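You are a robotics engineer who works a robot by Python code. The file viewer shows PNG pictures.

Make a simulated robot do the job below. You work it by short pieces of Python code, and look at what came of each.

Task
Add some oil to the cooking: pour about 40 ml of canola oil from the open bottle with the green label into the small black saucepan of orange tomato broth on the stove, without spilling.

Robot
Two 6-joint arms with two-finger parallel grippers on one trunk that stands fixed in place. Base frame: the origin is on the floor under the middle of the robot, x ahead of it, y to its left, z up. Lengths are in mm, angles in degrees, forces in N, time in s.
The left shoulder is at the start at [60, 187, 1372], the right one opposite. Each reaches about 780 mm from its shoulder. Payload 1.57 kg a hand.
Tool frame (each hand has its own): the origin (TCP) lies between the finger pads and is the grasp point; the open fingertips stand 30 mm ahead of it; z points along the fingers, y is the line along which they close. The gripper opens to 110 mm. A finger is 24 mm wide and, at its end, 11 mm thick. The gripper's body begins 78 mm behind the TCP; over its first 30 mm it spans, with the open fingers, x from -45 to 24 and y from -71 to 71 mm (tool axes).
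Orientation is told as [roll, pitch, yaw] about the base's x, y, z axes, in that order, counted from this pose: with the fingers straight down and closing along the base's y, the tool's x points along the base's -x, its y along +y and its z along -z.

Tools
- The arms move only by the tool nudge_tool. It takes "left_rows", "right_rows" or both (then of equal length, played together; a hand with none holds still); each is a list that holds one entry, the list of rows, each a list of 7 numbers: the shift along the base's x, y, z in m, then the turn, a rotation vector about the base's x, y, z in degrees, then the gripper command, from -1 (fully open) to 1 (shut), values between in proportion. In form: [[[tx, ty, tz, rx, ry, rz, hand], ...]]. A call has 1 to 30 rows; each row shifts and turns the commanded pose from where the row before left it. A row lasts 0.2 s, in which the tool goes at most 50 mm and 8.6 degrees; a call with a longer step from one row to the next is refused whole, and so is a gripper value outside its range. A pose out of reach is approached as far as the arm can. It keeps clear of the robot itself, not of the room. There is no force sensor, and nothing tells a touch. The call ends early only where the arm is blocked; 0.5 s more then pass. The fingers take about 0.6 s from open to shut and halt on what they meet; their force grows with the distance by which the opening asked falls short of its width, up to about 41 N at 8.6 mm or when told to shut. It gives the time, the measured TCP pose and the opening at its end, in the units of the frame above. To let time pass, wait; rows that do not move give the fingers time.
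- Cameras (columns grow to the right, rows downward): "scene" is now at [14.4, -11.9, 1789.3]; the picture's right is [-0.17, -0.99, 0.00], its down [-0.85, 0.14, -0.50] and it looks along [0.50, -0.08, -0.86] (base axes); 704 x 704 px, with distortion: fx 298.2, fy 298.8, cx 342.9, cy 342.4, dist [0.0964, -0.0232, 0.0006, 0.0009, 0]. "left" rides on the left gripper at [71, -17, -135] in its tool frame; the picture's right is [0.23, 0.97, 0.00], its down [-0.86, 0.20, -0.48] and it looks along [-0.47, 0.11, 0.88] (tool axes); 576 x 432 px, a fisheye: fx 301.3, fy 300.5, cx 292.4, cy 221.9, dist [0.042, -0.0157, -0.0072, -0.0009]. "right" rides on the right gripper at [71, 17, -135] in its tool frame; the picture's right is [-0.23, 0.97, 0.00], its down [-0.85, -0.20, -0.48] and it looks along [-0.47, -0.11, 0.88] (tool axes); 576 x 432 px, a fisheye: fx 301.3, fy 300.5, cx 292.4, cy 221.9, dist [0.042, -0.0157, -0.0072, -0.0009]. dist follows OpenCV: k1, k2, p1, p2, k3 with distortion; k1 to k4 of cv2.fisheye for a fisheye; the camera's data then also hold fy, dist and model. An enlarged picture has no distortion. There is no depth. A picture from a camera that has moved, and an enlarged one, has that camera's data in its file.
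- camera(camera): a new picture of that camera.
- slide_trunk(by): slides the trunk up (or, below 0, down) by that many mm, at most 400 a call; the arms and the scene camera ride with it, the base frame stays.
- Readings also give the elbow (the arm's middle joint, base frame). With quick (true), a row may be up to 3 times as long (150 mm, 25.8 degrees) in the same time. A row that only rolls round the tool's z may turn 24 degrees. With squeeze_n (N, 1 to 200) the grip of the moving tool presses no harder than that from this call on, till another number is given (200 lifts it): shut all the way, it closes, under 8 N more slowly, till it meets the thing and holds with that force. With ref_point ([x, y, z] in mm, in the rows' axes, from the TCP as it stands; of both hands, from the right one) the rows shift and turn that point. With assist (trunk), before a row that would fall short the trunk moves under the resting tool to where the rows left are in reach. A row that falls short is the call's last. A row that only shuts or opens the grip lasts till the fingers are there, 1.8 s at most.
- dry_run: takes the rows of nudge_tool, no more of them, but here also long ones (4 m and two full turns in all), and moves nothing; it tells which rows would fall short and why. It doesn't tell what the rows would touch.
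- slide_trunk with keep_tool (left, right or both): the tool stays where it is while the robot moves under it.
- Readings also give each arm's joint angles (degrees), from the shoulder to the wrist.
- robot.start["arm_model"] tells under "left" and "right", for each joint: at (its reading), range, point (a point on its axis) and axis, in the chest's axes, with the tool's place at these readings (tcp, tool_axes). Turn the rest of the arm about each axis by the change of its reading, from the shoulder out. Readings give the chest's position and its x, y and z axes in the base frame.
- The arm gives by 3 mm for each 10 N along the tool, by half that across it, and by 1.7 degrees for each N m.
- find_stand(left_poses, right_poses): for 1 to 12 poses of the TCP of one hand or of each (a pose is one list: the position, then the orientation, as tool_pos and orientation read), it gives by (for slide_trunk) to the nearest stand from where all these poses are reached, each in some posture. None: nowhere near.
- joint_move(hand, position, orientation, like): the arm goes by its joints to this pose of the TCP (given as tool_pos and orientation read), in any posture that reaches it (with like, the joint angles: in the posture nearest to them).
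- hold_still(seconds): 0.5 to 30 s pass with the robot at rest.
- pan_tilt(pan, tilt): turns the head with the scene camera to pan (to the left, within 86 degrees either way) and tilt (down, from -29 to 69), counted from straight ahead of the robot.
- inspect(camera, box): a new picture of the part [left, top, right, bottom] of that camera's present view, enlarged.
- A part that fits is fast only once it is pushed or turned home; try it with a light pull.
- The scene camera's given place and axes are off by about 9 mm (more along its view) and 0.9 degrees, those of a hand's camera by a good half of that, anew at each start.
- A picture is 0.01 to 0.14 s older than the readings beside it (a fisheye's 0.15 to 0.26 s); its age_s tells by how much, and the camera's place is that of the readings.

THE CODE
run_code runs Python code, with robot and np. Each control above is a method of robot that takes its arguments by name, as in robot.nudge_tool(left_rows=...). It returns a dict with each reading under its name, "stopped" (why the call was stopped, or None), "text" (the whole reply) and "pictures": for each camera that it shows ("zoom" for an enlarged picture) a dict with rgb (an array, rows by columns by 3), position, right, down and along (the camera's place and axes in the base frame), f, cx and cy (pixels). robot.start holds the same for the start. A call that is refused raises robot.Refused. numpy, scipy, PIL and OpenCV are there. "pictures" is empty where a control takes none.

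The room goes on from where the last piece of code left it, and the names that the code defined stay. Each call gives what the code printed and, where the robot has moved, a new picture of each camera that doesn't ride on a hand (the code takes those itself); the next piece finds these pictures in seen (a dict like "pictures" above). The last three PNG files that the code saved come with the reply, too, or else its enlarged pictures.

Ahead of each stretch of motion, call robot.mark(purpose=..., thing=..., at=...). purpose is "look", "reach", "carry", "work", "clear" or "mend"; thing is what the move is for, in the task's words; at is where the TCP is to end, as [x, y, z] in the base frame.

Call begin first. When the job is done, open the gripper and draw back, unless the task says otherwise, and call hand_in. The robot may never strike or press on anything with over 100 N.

Request:
begin()

```text
The code runs in /workdir/runs/start0.
time_s: 0.0
left_tool_pos: [414.1, 222.4, 1340.8]
left_orientation: [0.0, 0.0, 0.0]
left_gripper_width: 110.1
left_joint angles: [5.5, 15.0, 0.0, 94.7, 0.0, 70.2, -5.6]
left_elbow: [169.3, 197.2, 1638.2]
right_tool_pos: [419.7, -155.6, 1347.8]
right_orientation: [0.1, 0.1, 0.0]
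right_gripper_width: 109.8
right_joint angles: [-5.0, 16.1, 0.0, 91.9, 0.0, 72.0, 5.0]
right_elbow: [171.5, -180.8, 1636.1]
trunk travel left (down, up): [-900.0, 90.0]
chest position: [2.0, -0.2, 1371.1]
chest axes: [[1.0, -0.0002, -0.0011], [0.0002, 1.0, -0.0002], [0.0011, 0.0002, 1.0]]
head pan, tilt: [-9.6, 59.7]
at 0 s; pictures: scene
```

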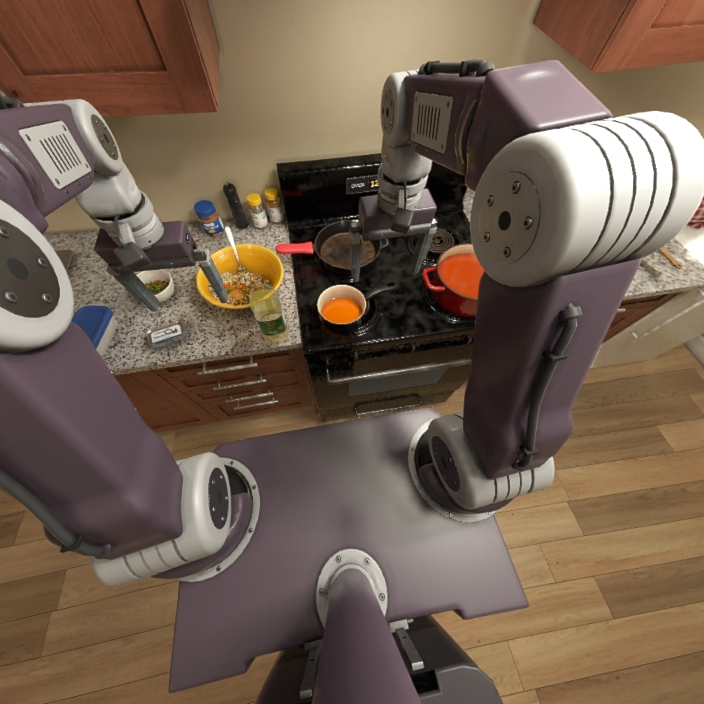

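```python
import json
from PIL import Image
print(robot.start.keys())
for k,v in robot.start.items():
    if k not in ('pictures','text'): print(k, v)
print({k:(v if k!='rgb' else v.shape) for k,v in robot.start['pictures']['scene'].items()})
z=robot.inspect(camera='scene', box=[220,230,420,380])
print(z['text'])
Z0=z['pictures']['zoom']
Image.fromarray(Z0['rgb']).save('z0.png')
l=robot.camera(camera='left'); r=robot.camera(camera='right')
L0=l['pictures']['left'];R0=r['pictures']['right']
Image.fromarray(L0['rgb']).save('l0.png');Image.fromarray(R0['rgb']).save('r0.png')
for p in (Z0,L0,R0): print({k:(v if k!='rgb' else v.shape) for k,v in p.items()})
```

```text
dict_keys(['stopped', 'text', 'time_s', 'left_tool_pos', 'left_orientation', 'left_gripper_width', 'left_joint angles', 'left_elbow', 'right_tool_pos', 'right_orientation', 'right_gripper_width', 'right_joint angles', 'right_elbow', 'trunk travel left (down, up)', 'chest position', 'chest axes', 'head pan, tilt', 'pictures', 'arm_model'])
stopped None
time_s 0.0
left_tool_pos [414.1, 222.4, 1340.8]
left_orientation [0.0, 0.0, 0.0]
left_gripper_width 110.1
left_joint angles [5.5, 15.0, 0.0, 94.7, 0.0, 70.2, -5.6]
left_elbow [169.3, 197.2, 1638.2]
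right_tool_pos [419.7, -155.6, 1347.8]
right_orientation [0.1, 0.1, 0.0]
right_gripper_width 109.8
right_joint angles [-5.0, 16.1, 0.0, 91.9, 0.0, 72.0, 5.0]
right_elbow [171.5, -180.8, 1636.1]
trunk travel left (down, up) [-900.0, 90.0]
chest position [2.0, -0.2, 1371.1]
chest axes [[1.0, -0.0002, -0.0011], [0.0002, 1.0, -0.0002], [0.0011, 0.0002, 1.0]]
head pan, tilt [-9.6, 59.7]
arm_model {'left': {'at': [5.54, 15.01, 0.0, 94.69, -0.05, 70.25, -5.56], 'range': [[-129.0, 129.0], [-18.0, 155.0], [0.0, 0.0], [2.0, 147.0], [-164.0, 164.0], [-55.0, 115.0], [-172.0, 172.0]], 'point': [[58.6, 187.2, -99.6], [58.5, 187.1, 0.4], [80.5, 189.3, 83.2], [163.9, 197.4, 267.8], [250.5, 205.8, 272.3], [410.7, 221.3, 214.8], [410.8, 221.4, 144.8]], 'axis': [[-0.0011, -0.0002, 1.0], [-0.0965, 0.9953, 0.0001], [0.0, 0.0, 0.0], [-0.0965, 0.9953, 0.0001], [-0.9374, -0.091, 0.3361], [-0.0963, 0.9954, 0.0008], [-0.0019, -0.001, 1.0]], 'slides': [False, False, False, False, False, False, False], 'tcp': [411.2, 221.5, -28.2], 'tool_axes': [[-1.0, 0.0006, -0.0019], [0.0006, 1.0, 0.001], [0.0019, 0.001, -1.0]]}, 'right': {'at': [-5.03, 16.05, 0.0, 91.92, -0.01, 72.03, 5.04], 'range': [[-129.0, 129.0], [-18.0, 155.0], [0.0, 0.0], [2.0, 147.0], [-164.0, 164.0], [-55.0, 115.0], [-172.0, 172.0]], 'point': [[58.6, -187.6, -99.6], [58.5, -187.6, 0.4], [82.0, -185.5, 82.8], [168.8, -177.9, 265.8], [255.3, -170.3, 272.9], [417.3, -156.0, 220.3], [417.4, -156.0, 150.3]], 'axis': [[0.0011, 0.0002, -1.0], [-0.0877, 0.9961, 0.0001], [0.0, 0.0, 0.0], [-0.0877, 0.9961, 0.0001], [0.9479, 0.0835, -0.3075], [-0.0878, 0.9961, 0.0], [0.0011, 0.0001, -1.0]], 'slides': [False, False, False, False, False, False, False], 'tcp': [417.6, -156.0, -22.7], 'tool_axes': [[-1.0, 0.0002, -0.0011], [0.0002, 1.0, 0.0001], [0.0011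, 0.0001, -1.0]]}}
{'position': array([  14.4,  -11.9, 1789.3]), 'right': array([-1.663e-01, -9.861e-01,  3.000e-04]), 'down': array([-0.8524,  0.1435, -0.5029]), 'along': array([ 0.4958, -0.0839, -0.8644]), 'f': 298.2, 'cx': 342.9, 'cy': 342.4, 'fy': 298.8, 'dist': array([ 0.0964, -0.0232,  0.0006,  0.0009,  0.    ]), 'model': 'radial', 'age_s': 0.124, 'rgb': (704, 704, 3)}
3.56 times; it has an f, cx and cy of its own
{'position': array([  14.4,  -11.9, 1789.3]), 'right': array([-1.663e-01, -9.861e-01,  3.000e-04]), 'down': array([-0.8524,  0.1435, -0.5029]), 'along': array([ 0.4958, -0.0839, -0.8644]), 'f': 1063.0, 'cx': 431.3, 'cy': 482.6, 'age_s': 0.124, 'rgb': (704, 704, 3)}
{'position': array([ 344.8,  205. , 1477.1]), 'right': array([-0.2266,  0.974 ,  0.0015]), 'down': array([0.8548, 0.1981, 0.4796]), 'along': array([ 0.4668,  0.11  , -0.8774]), 'f': 301.3, 'cx': 292.4, 'cy': 221.9, 'fy': 300.5, 'dist': array([ 0.042 , -0.0157, -0.0072, -0.0009]), 'model': 'fisheye', 'age_s': 0.191, 'rgb': (432, 576, 3)}
{'position': array([ 349.3, -139.4, 1484.6]), 'right': array([ 2.277e-01,  9.738e-01, -5.000e-04]), 'down': array([ 0.8553, -0.1997,  0.4781]), 'along': array([ 0.4655, -0.1093, -0.8783]), 'f': 301.3, 'cx': 292.4, 'cy': 221.9, 'fy': 300.5, 'dist': array([ 0.042 , -0.0157, -0.0072, -0.0009]), 'model': 'fisheye', 'age_s': 0.234, 'rgb': (432, 576, 3)}
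at 0 s; pictures: z0.png, l0.png, r0.png
```

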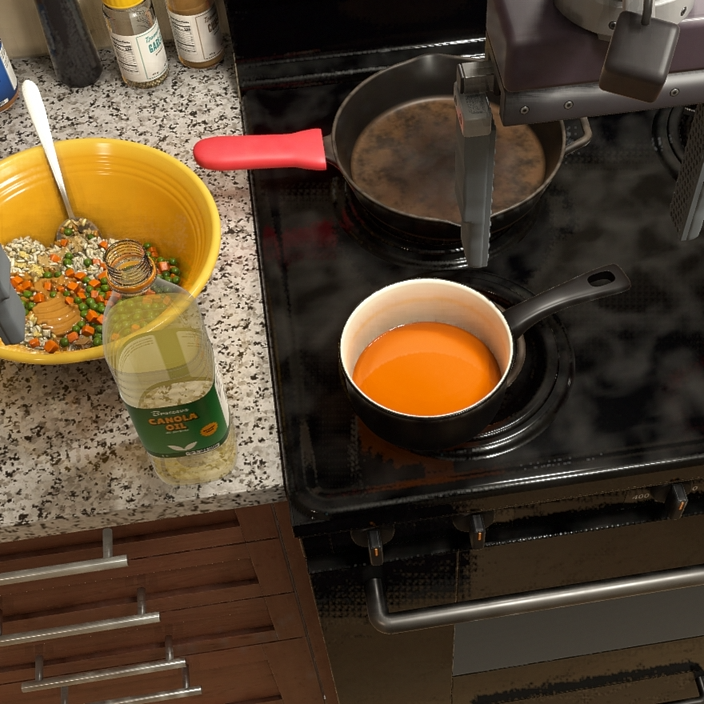

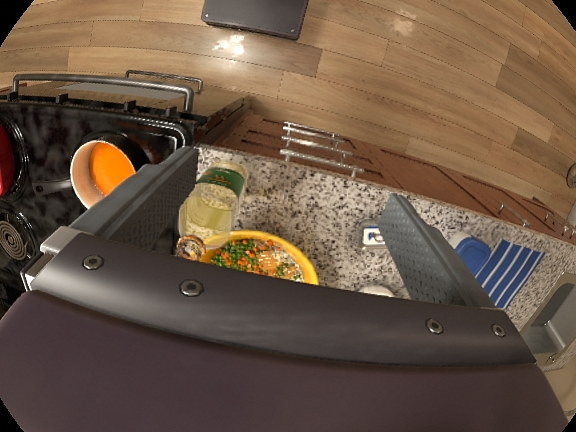

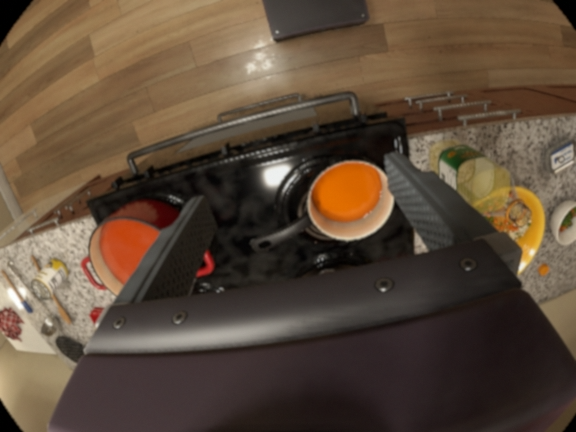

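```python
def save(p,n):
    Image.fromarray(p['rgb']).save(n)
def ins(cam,box,n):
    r=robot.inspect(camera=cam,box=box); p=r['pictures']['zoom']; save(p,n); print(n,r['text'],p['rgb'].shape, p['f'],p['cx'],p['cy']); return p
Zb=ins('scene',[215,265,305,355],'zb.png')
Lb=ins('left',[155,150,275,270],'lb.png')
Rb=ins('right',[420,125,550,255],'rb.png')
```

```text
zb.png 7.89 times; it has an f, cx and cy of its own (704, 704, 3) 2352.2 997.0 604.7
lb.png 4.37 times; it has an f, cx and cy of its own (576, 576, 3) 1315.6 651.6 345.7
rb.png 2.65 times; it has an f, cx and cy of its own (576, 576, 3) 798.8 -358.9 406.5
at 0 s; pictures: zb.png, lb.png, rb.png
```

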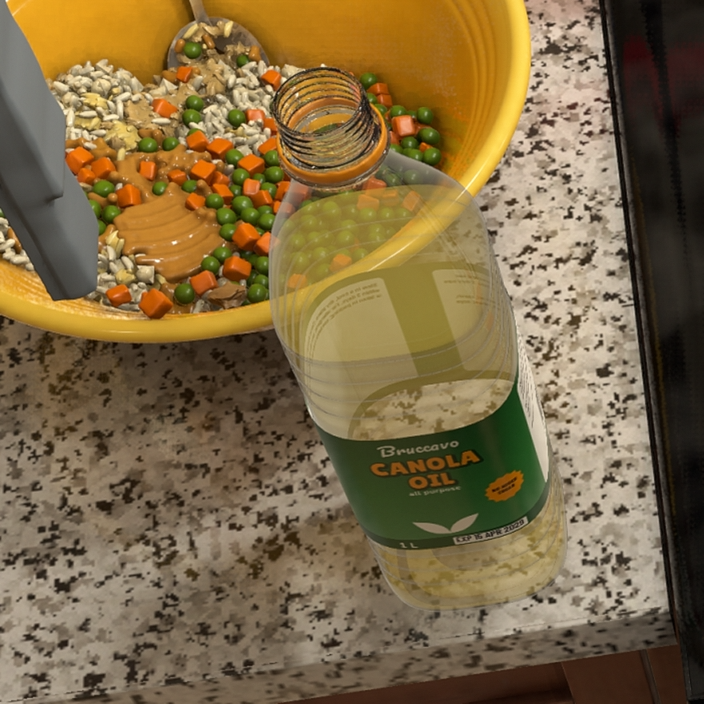

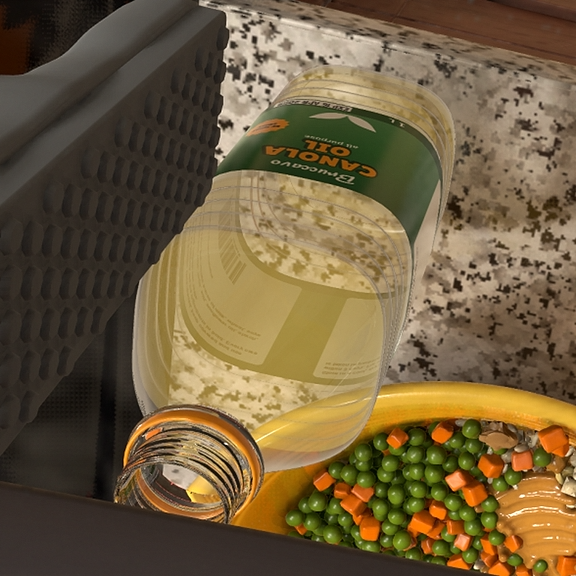

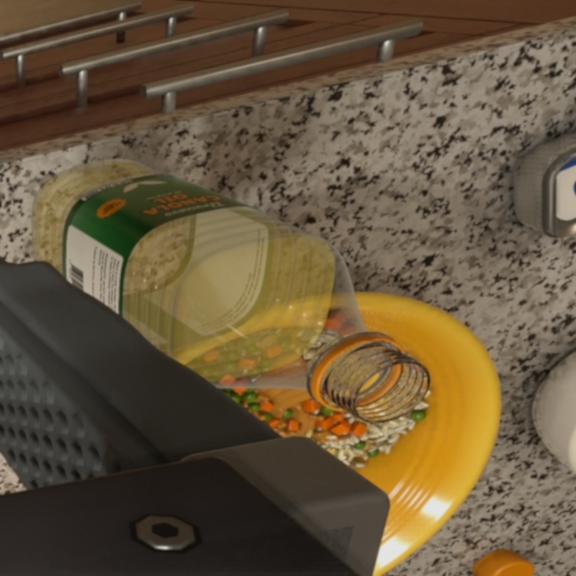

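```python
import cv2
def ray(p,u,v):
    if 'model' in p:
        K=np.array([[p['f'],0,p['cx']],[0,p['fy'],p['cy']],[0,0,1.]])
        pt=np.array([[[u,v]]],float)
        if p['model']=='fisheye': x,y=cv2.fisheye.undistortPoints(pt,K,np.array(p['dist']))[0,0]
        else: x,y=cv2.undistortPoints(pt,K,np.array(p['dist']))[0,0]
    else:
        x=(u-p['cx'])/p['f']; y=(v-p['cy'])/p['f']
    d=x*np.array(p['right'])+y*np.array(p['down'])+np.array(p['along'])
    return np.array(p['position'],float), d/np.linalg.norm(d)
def tri(*obs):
    A=np.zeros((3,3));b=np.zeros(3);rs=[ray(*o) for o in obs]
    for o,d in rs:
        M=np.eye(3)-np.outer(d,d);A+=M;b+=M@o
    X=np.linalg.solve(A,b)
    return X.round(1),[round(float(np.linalg.norm(np.cross(X-o,d))),1) for o,d in rs]
def onz(p,u,v,z):
    o,d=ray(p,u,v); return o+d*(z-o[2])/d[2]
def proj(p,X):
    X=np.atleast_2d(np.array(X,float))-np.array(p['position'])
    c=np.stack([X@np.array(p['right']),X@np.array(p['down']),X@np.array(p['along'])],1)
    if 'model' in p:
        K=np.array([[p['f'],0,p['cx']],[0,p['fy'],p['cy']],[0,0,1.]])
        if p['model']=='fisheye': return cv2.fisheye.projectPoints(c[None],np.zeros(3),np.zeros(3),K,np.array(p['dist']))[0][0]
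        return cv2.projectPoints(c,np.zeros(3),np.zeros(3),K,np.array(p['dist']))[0][:,0]
    return np.stack([p['cx']+p['f']*c[:,0]/c[:,2],p['cy']+p['f']*c[:,1]/c[:,2]],1)
print('mouth',tri((Zb,319,104),(Rb,394,385),(Lb,170,497)))
print('mouth LR',tri((Rb,394,385),(Lb,170,497)))
print('badge',tri((Zb,504,487),(Rb,111,208),(Lb,268,126)))
print('badge LR',tri((Rb,111,208),(Lb,268,126)))
print('leaf',tri((Zb,447,533),(Rb,143,183),(Lb,343,115)))
Zp=ins('scene',[305,275,405,345],'zp.png')
Lp=ins('left',[25,120,165,230],'lp.png')
Rp=ins('right',[240,140,410,260],'rp.png')
```

```text
mouth (array([ 568.2,  124.3, 1197.9]), [10.2, 6.3, 5.0])
mouth LR (array([ 566.5,  127.9, 1192.9]), [1.7, 1.7])
badge (array([ 534.1,  100.1, 1018.1]), [8.5, 3.8, 5.8])
badge LR (array([ 533.7,  104.3, 1011.2]), [0.7, 0.7])
leaf (array([ 527.9,  124.9, 1004.2]), [6.9, 3.3, 4.7])
zp.png 7.06 times; it has an f, cx and cy of its own (704, 704, 3) 2105.8 267.4 579.0
lp.png 2.36 times; it has an f, cx and cy of its own (576, 576, 3) 710.3 893.1 445.7
rp.png 3.20 times; it has an f, cx and cy of its own (576, 576, 3) 962.8 172.7 364.2
at 0 s; pictures: zp.png, lp.png, rp.png
```

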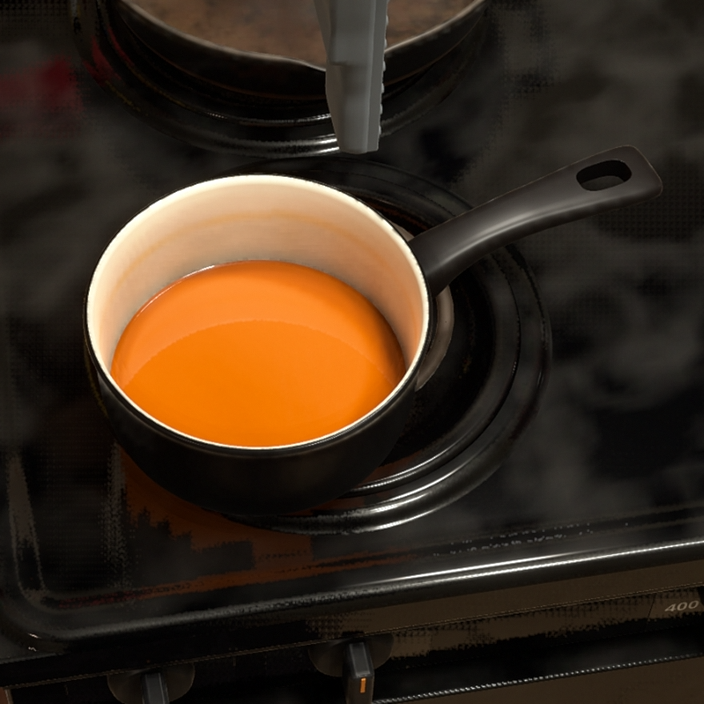

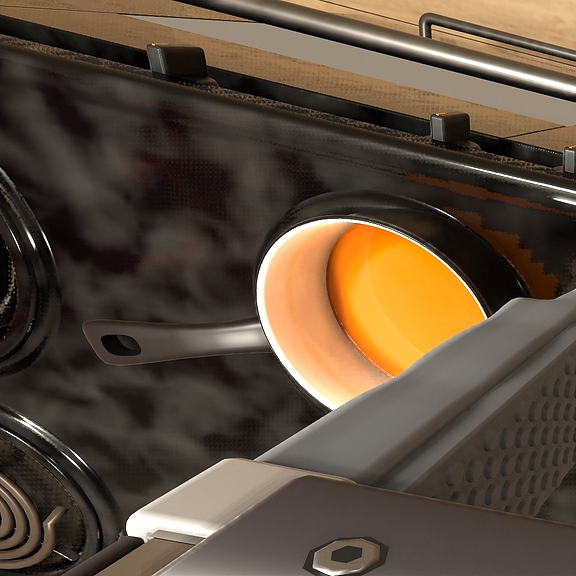

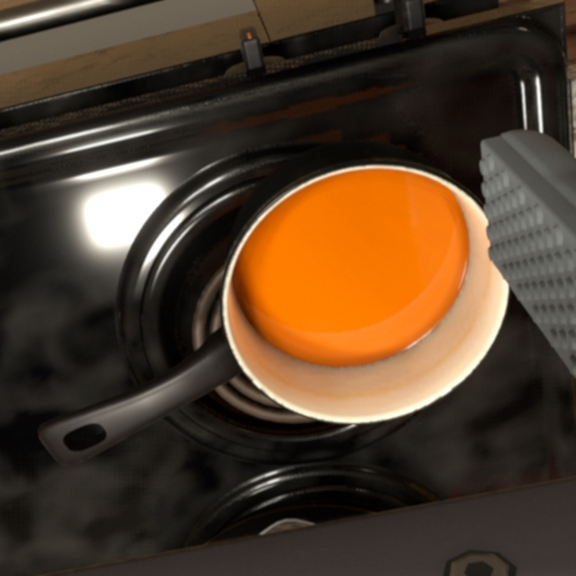

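```python
from scipy.optimize import least_squares
print('hole',tri((Zp,604,174),(Lp,119,344),(Rp,85,437)), tri((Lp,119,344),(Rp,85,437)))
print('knob2',tri((Zp,363,685),(Lp,441,115),(Rp,249,35)), tri((Lp,441,115),(Rp,249,35)))
rimZ=[(88,308),(258,175),(429,310),(258,447),(130,218),(385,217),(131,404),(388,400)]
rimR=[(224,305),(372,166),(358,422),(506,300),(268,210),(468,196),(264,391),(470,372)]
rimL=[(257,290),(345,219),(283,233),(290,371),(440,260),(480,304),(325,405)]
def fitcirc(obs,x0):
    def res(x):
        return [np.hypot(*(onz(p,u,v,x[2])[:2]-x[:2]))-x[3] for p,pts in obs for u,v in pts]
    s=least_squares(res,x0); return s.x.round(1), np.round(s.fun,1)
print(fitcirc([(Rp,rimR),(Lp,rimL)],[550,-80,1000,70]))
print(fitcirc([(Zp,rimZ),(Rp,rimR),(Lp,rimL)],[550,-80,1000,70]))
brR=[(469,240),(330,366),(400,353),(260,335),(237,290),(450,305),(447,192)]
brL=[(327,275),(343,330),(380,370),(338,240)]
print(fitcirc([(Rp,brR),(Lp,brL)],[550,-80,960,70]))
Zw=ins('scene',[100,180,320,400],'zw.png')
Lw=ins('left',[180,110,420,300],'lw.png')
Rw=ins('right',[380,80,576,290],'rw.png')
```

```text
hole (array([ 628.5, -263.7, 1030.8]), [14.7, 5.7, 9.6]) (array([ 621.7, -253.4, 1033.8]), [0.3, 0.3])
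knob2 (array([ 461. , -124.2,  887. ]), [11.5, 6.0, 5.9]) (array([ 459.3, -118.6,  885.1]), [0.0, 0.0])
(array([ 578.6,  -90.2, 1028. ,   74. ]), array([-0.4, -0.8, -0.7, -0.7, -0.6, -0.5, -0.7, -0.4, -0.1,  0.2,  0.9,
        0.1,  0.2,  1.8,  1.9]))
(array([ 583.8,  -95.2, 1027.4,   75.6]), array([ -6.6,  12.9,  10.7,  -9.3,   4.7,  16.5, -11.7,   1.9,  -5.6,
         3.5,  -7.9,   1.9,  -0.5,   5. ,  -9.2,  -1.8,  -5.1,   2.9,
         0.2,  -8. ,   5.3,   6.7,  -6.3]))
(array([578.9, -89.7, 977. ,  66. ]), array([ 1.1, -0.4,  0.3,  0.4, -0.3, -0.9, -0.5, -0.4, -0.3,  0.6,  0.5]))
zw.png 3.27 times; it has an f, cx and cy of its own (704, 704, 3) 974.6 766.8 516.8
lw.png 2.18 times; it has an f, cx and cy of its own (576, 576, 3) 658.1 267.6 331.0
rw.png 1.58 times; it has an f, cx and cy of its own (576, 576, 3) 476.9 -143.0 390.1
at 0 s; pictures: zw.png, lw.png, rw.png
```

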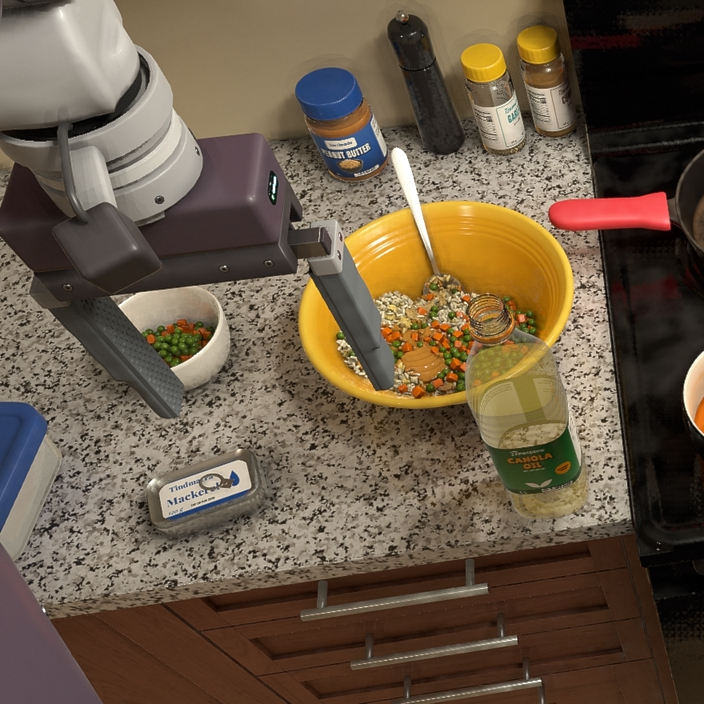

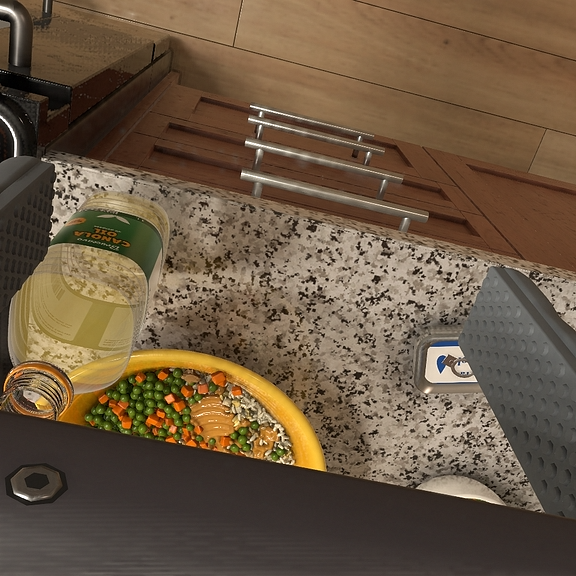

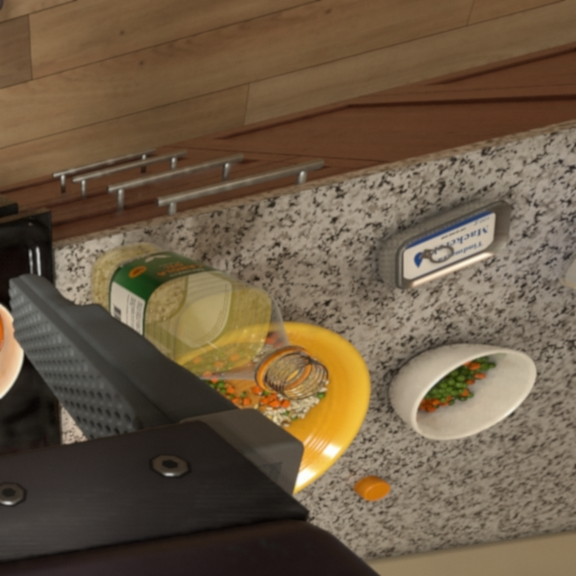

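```python
def ortho(p,z,x0,x1,y0,y1,s=1.0):
    xs=np.arange(x1,x0,-s); ys=np.arange(y1,y0,-s)
    Y,X=np.meshgrid(ys,xs)
    uv=proj(p,np.stack([X.ravel(),Y.ravel(),np.full(X.size,z)],1)).astype(np.float32)
    return cv2.remap(p['rgb'],uv[:,0].reshape(X.shape),uv[:,1].reshape(X.shape),cv2.INTER_LINEAR)
ims=[ortho(p,920,470,770,30,480) for p in (Zw,Lw,Rw)]
Image.fromarray(np.vstack(ims)).save('o.png')
for a in [((Zw,487,589),(Lw,241,175),(Rw,158,202)),((Zw,301,615),(Lw,428,217),(Rw,324,164)),((Zw,517,639),(Lw,246,143),(Rw,108,188)),((Zw,351,665),(Lw,403,180),(Rw,244,156))]:
    print(tri(*a),tri(*a[1:]))
print(proj(Zw,[[402,167.4,1310.8],[402,156.4,1310.8],[402,277.4,1310.8],[402,288.4,1310.8]]))
print(proj(Zp,[[407.7,-100.6,1317.8],[407.7,-89.6,1317.8]]))
Zf=ins('scene',[130,260,240,330],'zf.png')
Zg=ins('scene',[340,220,440,300],'zg.png')
```

```text
(array([519.5, 215.4, 835.9]), [6.2, 5.3, 4.8]) (array([520. , 220.3, 828.5]), [3.5, 3.5])
(array([517.2, 406.7, 844. ]), [4.4, 4.6, 3.9]) (array([518.8, 414.7, 833.1]), [2.6, 2.6])
(array([518.1, 214.9, 698.8]), [8.1, 7.2, 6.7]) (array([518.9, 221.5, 686.5]), [5.0, 5.0])
(array([516.1, 406.4, 705.8]), [5.5, 6.4, 5.5]) (array([517.7, 414.7, 694.1]), [4.7, 4.7])
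[[368.52717167 411.17585045]
 [387.01586146 408.74048511]
 [180.41257956 435.95466186]
 [161.2721941  438.4758698 ]]
[[343.06954859 196.29960179]
 [305.68214204 201.17712604]]
zf.png 6.79 times; it has an f, cx and cy of its own (704, 704, 3) 2025.3 1391.8 667.4
zg.png 7.13 times; it has an f, cx and cy of its own (704, 704, 3) 2125.3 20.5 930.1
at 0 s; pictures: o.png, zf.png, zg.png
```

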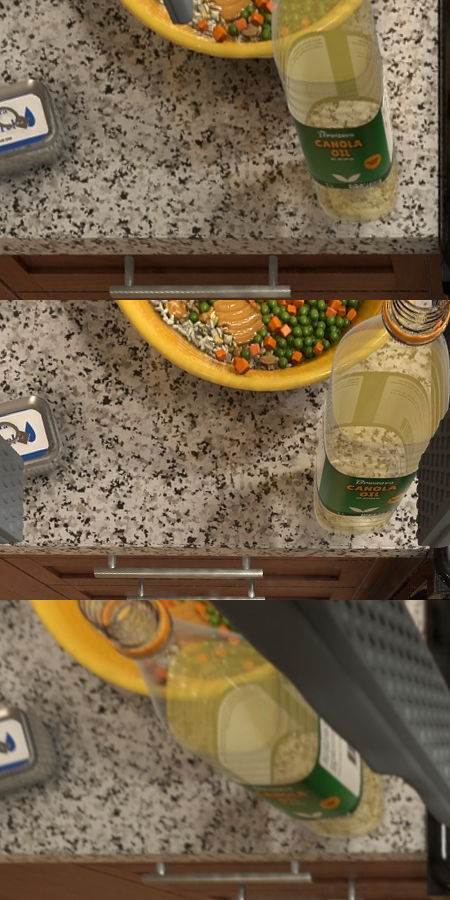

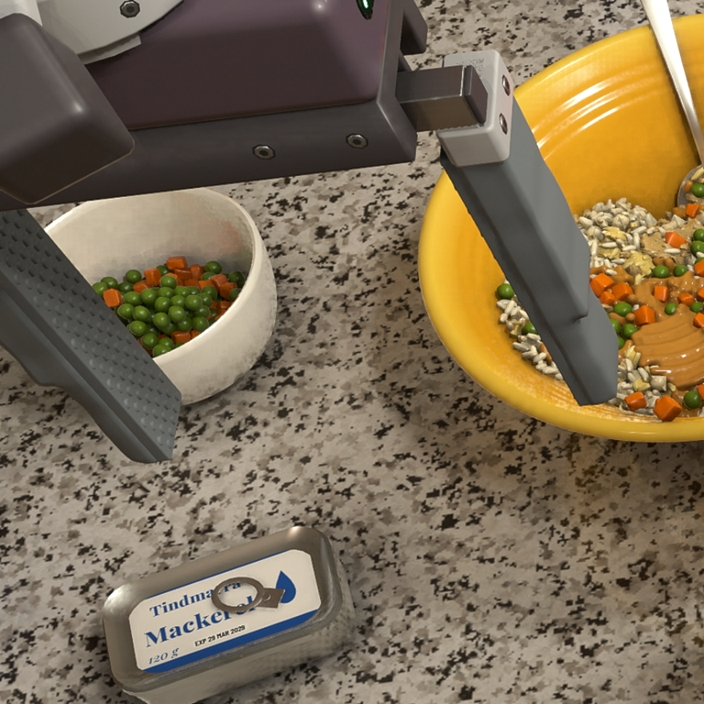

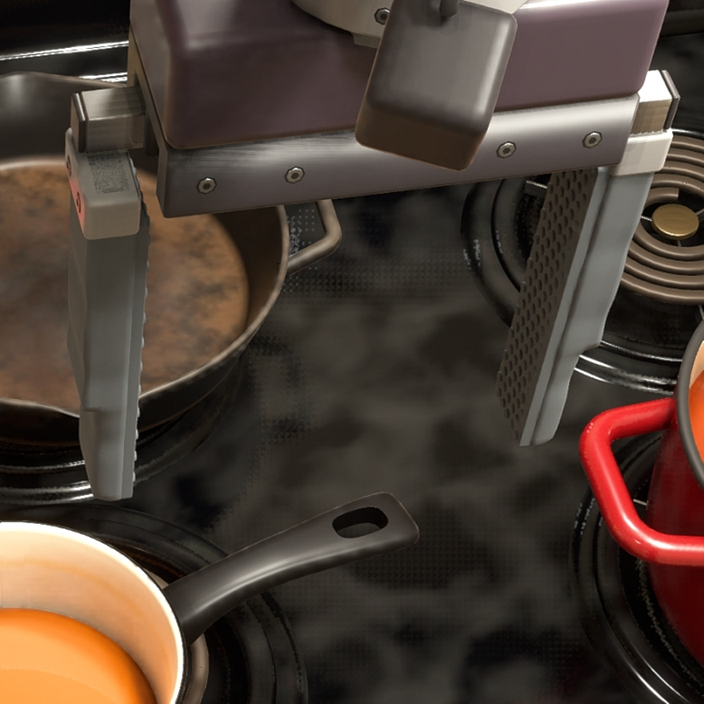

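```python
from scipy.spatial.transform import Rotation as Rot
R0m=np.diag([-1.,1,-1])
def Rtool(o): return Rot.from_euler('xyz',o,degrees=True).as_matrix()@R0m
# texture matches
g=[cv2.GaussianBlur(cv2.cvtColor(i,cv2.COLOR_RGB2GRAY),(0,0),1.2).astype(np.float32) for i in ims]
tex=[]
for r in range(110,225,22):
    for c in range(80,300,24):
        T=g[0][r-14:r+15,c-14:c+15]; out=[(r,c)];ok=True
        for k in (1,2):
            S=g[k][r-40:r+41,c-40:c+41]
            m=cv2.matchTemplate(S,T,cv2.TM_CCOEFF_NORMED); _,mx,_,(j,i)=cv2.minMaxLoc(m)
            if mx<0.6 or min(i,j)<1 or max(i,j)>=m.shape[0]-1: ok=False;break
            di=(m[i-1,j]-m[i+1,j])/(2*(m[i-1,j]-2*m[i,j]+m[i+1,j])); dj=(m[i,j-1]-m[i,j+1])/(2*(m[i,j-1]-2*m[i,j]+m[i,j+1]))
            out.append((r-26+i+di,c-26+j+dj))
        if ok:
            tex.append([(p,*proj(p,[770-a,480-b,920])[0]) for p,(a,b) in zip((Zw,Lw,Rw),out)])
print(len(tex)); 
tex=tex[::2]
man=[((Zw,487,589),(Lw,241,175),(Rw,158,202)),((Zw,301,615),(Lw,428,217),(Rw,324,164)),((Zw,517,639),(Lw,246,143),(Rw,108,188)),((Zw,351,665),(Lw,403,180),(Rw,244,156)),
((Zb,319,106),(Rb,394,385),(Lb,170,497)),((Zb,504,487),(Rb,111,208),(Lb,268,126)),((Zb,447,533),(Rb,143,183),(Lb,343,115)),((Zp,604,174),(Lp,119,344),(Rp,85,437)),((Zp,363,685),(Lp,441,115),(Rp,249,35))]
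st=robot.start
def tip(h,s,xo): return np.array(st[h+'_tool_pos'])+Rtool(st[h+'_orientation'])@np.array([xo,s*55,30])
known=[(Zf,578,405,'left',-1),(Zf,170,460,'left',1),(Zg,131,497,'right',1),(Zg,520,446,'right',-1),(Lb,227,12,'left',-1),(Lw,492,266,'left',1),(Rp,481,140,'right',1),(R0,203,197,'right',-1)]
def cid(p):
    y=p['position'][1]; return 0 if abs(y)<50 else (1 if y>0 else 2)
def axes(p): return np.stack([p['right'],p['down'],p['along']],1)
def corr(p,d):
    A=axes(p); A2=A@Rot.from_rotvec(np.radians(d[3:])).as_matrix()
    q=dict(p); q['position']=np.array(p['position'])+A@d[:3]; q['right'],q['down'],q['along']=A2.T; return q
def locray(p,u,v): return axes(p).T@ray(p,u,v)[1]
pts=list(tex)+man
obs=[(i,cid(p),locray(p,u,v)) for i,o in enumerate(pts) for p,u,v in o]
kobs=[(cid(p),locray(p,u,v),h,s) for p,u,v,h,s in known]
base=[Zw,Lw,Rw]
X0=np.array([tri(*o)[0] for o in pts])
def res(x):
    D=x[:18].reshape(3,6); zc=x[18]; xo=x[19]; X=x[20:].reshape(-1,3)
    C=[corr(b,d) for b,d in zip(base,D)]; A=[axes(c) for c in C]
    r=[]
    for i,k,d in obs:
        v=A[k].T@(X[i]-C[k]['position']); r+=list((v/np.linalg.norm(v)-d)/(0.0007 if i<len(tex) else 0.0015))
    for k,d,h,s in kobs:
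        v=A[k].T@(tip(h,s,xo)-C[k]['position']); n=np.linalg.norm(v); r+=list((v/n-d)*n/1.2)
    r+=list((X[:len(tex),2]-zc)/0.5)
    r+=list(D[0]/[5,5,7,.5,.5,.5])+list(D[1]/[3,3,4,.3,.3,.3])+list(D[2]/[3,3,4,.3,.3,.3])+[(xo-10)/2]
    return np.array(r)
s=least_squares(res,np.r_[np.zeros(18),920,10,X0.ravel()],loss='soft_l1')
D=s.x[:18].reshape(3,6); print(D.round(2),s.x[18:20],s.cost); print(s.x[20:].reshape(-1,3)[len(tex):].round(1))
print(s.fun[len(obs)*3:len(obs)*3+24].round(1).reshape(-1,3))
```

```text
48
[[-8.21  6.45 18.48 -0.27 -0.17  0.02]
 [-0.1   2.07 10.58  0.14  0.25 -0.39]
 [-0.05 -0.49  3.19 -0.57 -0.47  0.27]] [907.67463449  11.21562303] 176.0446657469181
[[ 531.8  224.1  804. ]
 [ 530.1  423.2  807.8]
 [ 532.   224.8  656.5]
 [ 530.7  424.4  661.3]
 [ 576.8  130.3 1181.7]
 [ 544.6  105.6  994.7]
 [ 538.3  130.6  981.6]
 [ 641.  -265.9 1009.3]
 [ 469.6 -123.7  862.5]]
[[-1.   0.4 -0.4]
 [ 0.2 -0.2  0.1]
 [ 0.8 -0.3 -0.1]
 [-0.7  0.1  0.2]
 [ 0.5  0.4  0.3]
 [-1.2 -0.2  0.4]
 [-0.3  0.2  0.1]
 [ 0.3 -0.7  0. ]]
at 0 s; pictures: none, as the robot has not moved
```

```python
rr=s.fun[:len(obs)*3].reshape(-1,3,3)
for i,(a,X) in enumerate(zip(rr,s.x[20:].reshape(-1,3))): print(i,X.round(1),np.linalg.norm(a,axis=1).round(1))
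Lf=ins('left',[170,130,230,190],'lf.png')
Lg=ins('left',[365,175,425,235],'lg.png')
Rf=ins('right',[370,135,430,195],'rf.png')
for p,h in ((Lf,'left'),(Lg,'left'),(Rf,'right')):
    print(proj(p,[tip(h,sg,xo) for sg in (-1,1) for xo in (12,-12)]).round(0))
```

```text
0 [655.  407.5 907.7] [0.1 0.2 0.2]
1 [654.9 359.7 907.7] [0.1 0.3 0.2]
2 [654.7 288.3 907.7] [0.2 0.3 0.2]
3 [655.5 240.3 907.2] [ 1.1  1.6 47.6]
4 [633.1 383.7 907.7] [0.1 0.2 0.2]
5 [633.  336.  907.7] [0.1 0.2 0.2]
6 [632.9 288.3 907.7] [0.2 0.4 0.6]
7 [611.4 383.6 907.7] [0.  0.2 0.2]
8 [611.4 336.  907.7] [0.  0.1 0.1]
9 [611.1 288.3 907.8] [0.1 0.3 0.3]
10 [589.6 383.7 907.7] [0.1 0.1 0.2]
11 [589.4 336.  907.7] [0.2 0.2 0.2]
12 [589.4 288.4 907.7] [0.1 0.2 0.3]
13 [590.1 240.2 907.2] [ 1.1  1.4 53.8]
14 [567.9 407.7 907.7] [0.2 0.1 0.1]
15 [567.8 359.8 907.7] [0.1 0.1 0.1]
16 [567.7 312.2 907.7] [0.1 0.1 0.1]
17 [567.6 264.6 907.7] [0.2 0.1 0. ]
18 [567.2 217.1 907.9] [0.5 0.6 1.1]
19 [546.1 407.6 907.7] [0.2 0.2 0.1]
20 [546.1 360.  907.7] [0.2 0.2 0.2]
21 [545.9 312.2 907.7] [0.2 0.2 0.1]
22 [545.9 264.6 907.7] [0.2 0.1 0.2]
23 [545.7 217.  907.7] [0.3 0.2 0.1]
24 [531.8 224.1 804. ] [1.5 1.1 0.4]
25 [530.1 423.2 807.8] [0.8 0.6 1.8]
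26 [532.  224.8 656.5] [0.3 1.1 1.3]
27 [530.7 424.4 661.3] [1.1 0.2 0.5]
28 [ 576.8  130.3 1181.7] [0.6 0.9 0.4]
29 [544.6 105.6 994.7] [0.1 0.8 0.6]
30 [538.3 130.6 981.6] [1.7 0.8 0.3]
31 [ 641.  -265.9 1009.3] [0.4 0.3 0.3]
32 [ 469.6 -123.7  862.5] [0.5 0.3 0.3]
lf.png 7.13 times; it has an f, cx and cy of its own (576, 576, 3) 2148.7 986.7 759.6
lg.png 7.13 times; it has an f, cx and cy of its own (576, 576, 3) 2148.7 -481.2 417.4
rf.png 7.13 times; it has an f, cx and cy of its own (576, 576, 3) 2148.7 -532.5 726.5
[[ 351.  272.]
 [ 326.  548.]
 [1668.  564.]
 [1567.  805.]]
[[-1117.   -70.]
 [-1142.   206.]
 [  200.   222.]
 [  100.   463.]]
[[-1194.   541.]
 [-1095.   780.]
 [  117.   250.]
 [  142.   524.]]
at 0 s; pictures: lf.png, lg.png, rf.png
```

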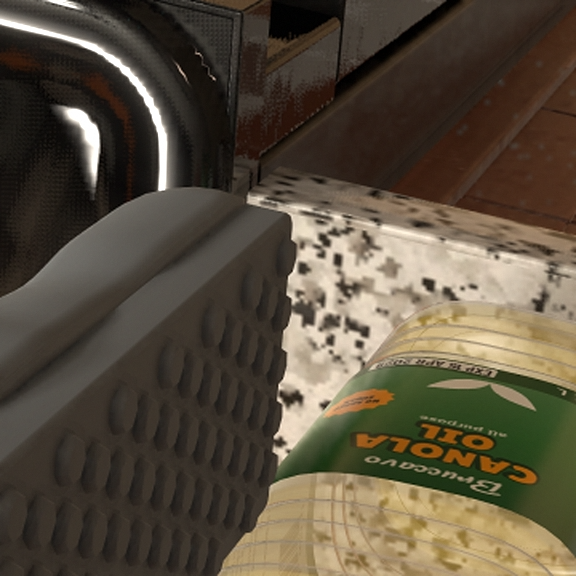

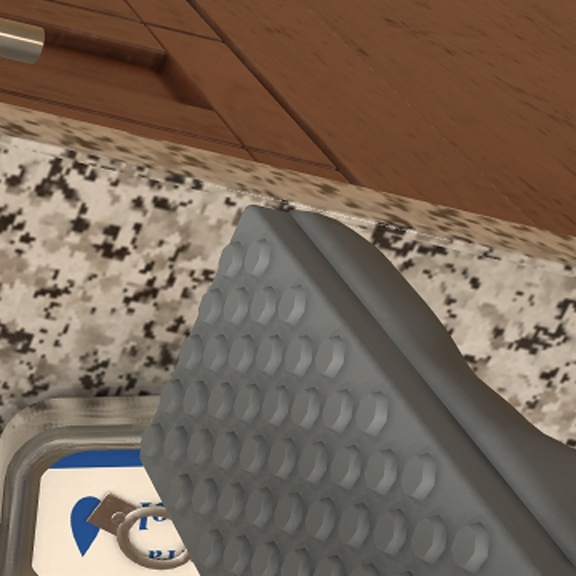

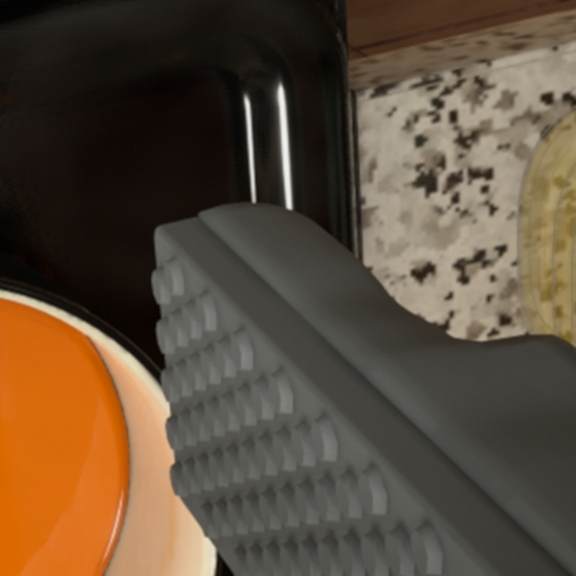

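```python
tex=[t for i,t in enumerate(tex) if i not in (3,13,18)]
Rg=ins('right',[175,180,235,240],'rg.png')
known=[(Zf,578,405,'left',-1),(Zf,170,460,'left',1),(Zg,131,497,'right',1),(Zg,520,446,'right',-1),(Lf,293,213,'left',-1),(Lg,248,205,'left',1),(Rf,156,227,'right',1),(R0,203,197,'right',-1)]
pts=list(tex)+man
obs=[(i,cid(p),locray(p,u,v)) for i,o in enumerate(pts) for p,u,v in o]
kobs=[(cid(p),locray(p,u,v),h,s_) for p,u,v,h,s_ in known]
X0=np.array([tri(*o)[0] for o in pts])
def tip(h,s,t): return np.array(st[h+'_tool_pos'])+Rtool(st[h+'_orientation'])@np.array([t[0],s*t[1],t[2]])
def res(x):
    D=x[:18].reshape(3,6); zc=x[18]; t=x[19:22]; X=x[22:].reshape(-1,3)
    C=[corr(b,d) for b,d in zip(base,D)]; A=[axes(c) for c in C]
    r=[]
    for i,k,d in obs:
        v=A[k].T@(X[i]-C[k]['position']); r+=list((v/np.linalg.norm(v)-d)/(0.0003 if i<len(tex) else 0.0015))
    for k,d,h,s in kobs:
        v=A[k].T@(tip(h,s,t)-C[k]['position']); n=np.linalg.norm(v); r+=list((v/n-d)*n/(1.0 if k==0 else 0.5))
    r+=list((X[:len(tex),2]-zc)/0.2)
    r+=list(D[0]/[5,5,9,.5,.5,.5])+list(D[1]/[3,3,5,.3,.3,.3])+list(D[2]/[3,3,5,.3,.3,.3])+list((t-[11,56,30])/[1.5,1,1])
    return np.array(r)
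s=least_squares(res,np.r_[np.zeros(18),920,10,56,30,X0.ravel()],loss='soft_l1')
D=s.x[:18].reshape(3,6); print(D.round(2),s.x[18:22],s.cost); print(s.x[22:].reshape(-1,3)[len(tex):].round(1))
print(s.fun[len(obs)*3:len(obs)*3+24].round(1).reshape(-1,3))
cov=np.linalg.inv(s.jac.T@s.jac); print(np.sqrt(np.diag(cov))[[18]], np.sqrt(np.diag(cov))[22:].reshape(-1,3)[len(tex)+4].round(1))
cS=lambda p:corr(p,D[0]); cL=lambda p:corr(p,D[1]); cR=lambda p:corr(p,D[2])
print(fitcirc([(cS(Zp),rimZ),(cR(Rp),rimR),(cL(Lp),rimL)],[550,-80,1000,70]))
print(fitcirc([(cS(Zp),[(255,261),(150,298),(113,358),(370,304),(403,360)]),(cR(Rp),brR),(cL(Lp),brL)],[550,-80,960,70]))
```

```text
rg.png 7.13 times; it has an f, cx and cy of its own (576, 576, 3) 2148.7 935.8 378.0
[[-8.68  6.17 16.63 -0.34 -0.13  0.07]
 [-0.58  2.56  9.67  0.26  0.31 -0.36]
 [ 0.11 -0.24  0.8  -0.48 -0.54  0.28]] [909.51586864  11.52799623  56.18266354  29.73530132] 20.33268636911966
[[ 530.1  224.   805.4]
 [ 528.4  422.8  809.6]
 [ 530.2  224.9  657.5]
 [ 528.8  424.2  662.7]
 [ 575.5  130.3 1183.3]
 [ 543.1  105.6  996.1]
 [ 536.9  130.6  983.1]
 [ 640.4 -266.6 1008.8]
 [ 468.  -123.8  863. ]]
[[ 0.3  0.3  0.1]
 [-0.2  0.1 -0.1]
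 [-0.3 -0.3 -0. ]
 [-0.1 -0.2 -0. ]
 [ 0.1  0.5  0.2]
 [-0.2 -0.3  0.1]
 [ 0.1  0.5  0.1]
 [-0.2 -0.9 -0.1]]
[2.89103545] [2.  0.9 2.1]
(array([ 592.9,  -94.1, 1007.5,   77. ]), array([-0.6, -0.4,  0.7, -0.6,  0.9,  1.3,  0. ,  0.5, -0.5, -0.3, -0. ,
       -0.1, -0.5,  0.2, -0.5,  0.2, -0.4,  0.2,  1.1, -1.3, -0.6,  0.6,
       -0. ]))
(array([593.4, -93.8, 952.5,  69.6]), array([-0.8, -0. , -0.1, -0.4,  0.6,  1. ,  0.4,  1.1,  0.4, -1. , -0.5,
       -1.1,  0.1, -0.3, -0.3,  0.8]))
at 0 s; pictures: rg.png
```

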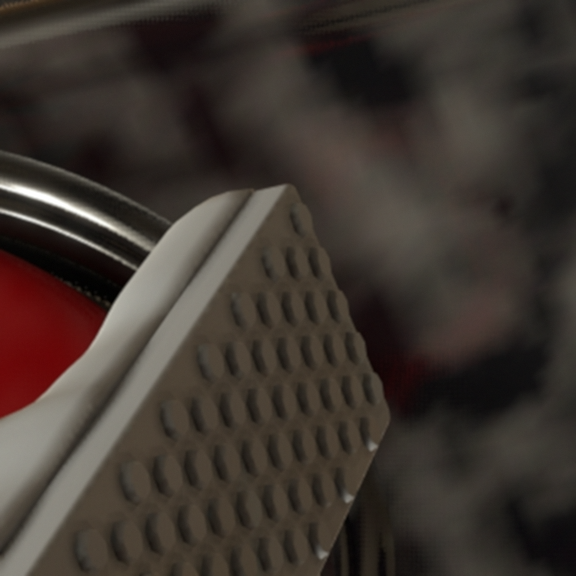

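```python
def sdf_rs(P,c,a,b,rc,yaw):
    q=(P[:2]-c)@np.array([[np.cos(yaw),-np.sin(yaw)],[np.sin(yaw),np.cos(yaw)]])
    d=np.abs(q)-[a-rc,b-rc]; return np.linalg.norm(np.maximum(d,0))+min(d.max(),0)-rc
lab=[(cS(Zb),[(315,424),(340,437),(370,441),(420,436),(470,424),(500,408),(515,380),(310,305),(340,279),(385,265),(430,261),(470,264)]),
     (cL(Lb),[(218,175),(250,169),(300,175),(350,190),(390,210),(408,240),(185,330),(215,358),(260,375),(315,382),(360,385)]),
     (cR(Rb),[(122,260),(135,237),(165,219),(205,208),(245,208),(119,300)])]
def rf(x): return [sdf_rs(onz(p,u,v,x[2]),x[:2],x[3],x[4],x[5],np.radians(x[6])) for p,pp in lab for u,v in pp]
f=least_squares(rf,[575,130,1025,38,38,20,0],loss='soft_l1'); print(f.x.round(1),np.round(f.fun,1))
oil=[(cS(Zb),[(275,255),(290,215),(330,195),(380,186),(430,184),(465,195)]),(cR(Rb),[(333,260),(333,290),(322,330),(300,360),(260,375),(310,237)]),(cL(Lb),[(145,300),(143,350),(150,395),(290,442),(340,430),(370,400)])]
def rf2(x): return [sdf_rs(onz(p,u,v,x[0]),f.x[:2],f.x[3]*x[1],f.x[4]*x[1],f.x[5]*x[1],np.radians(f.x[6])) for p,pp in oil for u,v in pp]
f2=least_squares(rf2,[1100,1],loss='soft_l1'); print(f2.x.round(2),np.round(f2.fun,1))
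import matplotlib; matplotlib.use('Agg')
```

```text
[ 581.2  130.5 1041.6   41.1   41.1   28.2   -1.5] [ 0.4 -0.3 -0.4 -0.1 -1.4 -0.  -0.9  0.2 -0.3  0.7  0.1 -1.2 -0.1 -0.7
  0.5 -0.6  0.3 -0.6  0.5 -0.   0.5 -1.8  0.5  1.1  2.3  1.   2.2 -0.4
 -0.4]
[1.09218e+03 9.20000e-01] [-0.1  0.5 -1.2 -0.2 -0.9  0.1  0.9  1.8  1.   2.1  0.4  2.3 -0.7 -1.5
 -0.6 -4.7 -3.8  0.6]
Traceback (most recent call last):
  File "code9", line 13, in <module>
    import matplotlib; matplotlib.use('Agg')
    ^^^^^^^^^^^^^^^^^
ModuleNotFoundError: No module named 'matplotlib'
at 0 s; pictures: none, as the robot has not moved
```

```python
def rsq(c,a,rc,yaw,z,n=12):
    P=[]
    for k in range(4):
        cc=(a-rc)*np.array([[1,1],[-1,1],[-1,-1],[1,-1]][k])
        for t in np.linspace(0,90,n): P.append(cc+rc*np.array([np.cos(np.radians(t+90*k)),np.sin(np.radians(t+90*k))]))
    P=np.array(P); y=np.radians(yaw); P=P@np.array([[np.cos(y),np.sin(y)],[-np.sin(y),np.cos(y)]])+c
    return np.c_[P,np.full(len(P),z)]
def overlay(p,curves,n=None,sc=1.6):
    im=cv2.resize(p['rgb'],None,fx=sc,fy=sc,interpolation=cv2.INTER_CUBIC)
    for C,col in curves:
        uv=(proj(p,C)+0.5)*sc-0.5
        cv2.polylines(im,[np.round(uv*16).astype(np.int32)],True,col,1,cv2.LINE_AA,4)
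    if n: Image.fromarray(im).save(n)
    return im
c=f.x[:2]
cur=[(rsq(c,41.1,28.2,-1.5,1041.6),(255,0,0)),(rsq(c,38,26,-1.5,912),(0,0,255)),(rsq(c,41.1,28.2,-1.5,1095),(0,255,255)),(rsq([575.5,130.3],16,16,0,1183.3),(255,0,255))]
overlay(cS(Zb),cur,'a.png');overlay(cL(Lb),cur,'b.png',2);overlay(cR(Rb),cur,'c.png',2)
```

```text
at 0 s; pictures: a.png, b.png, c.png
```

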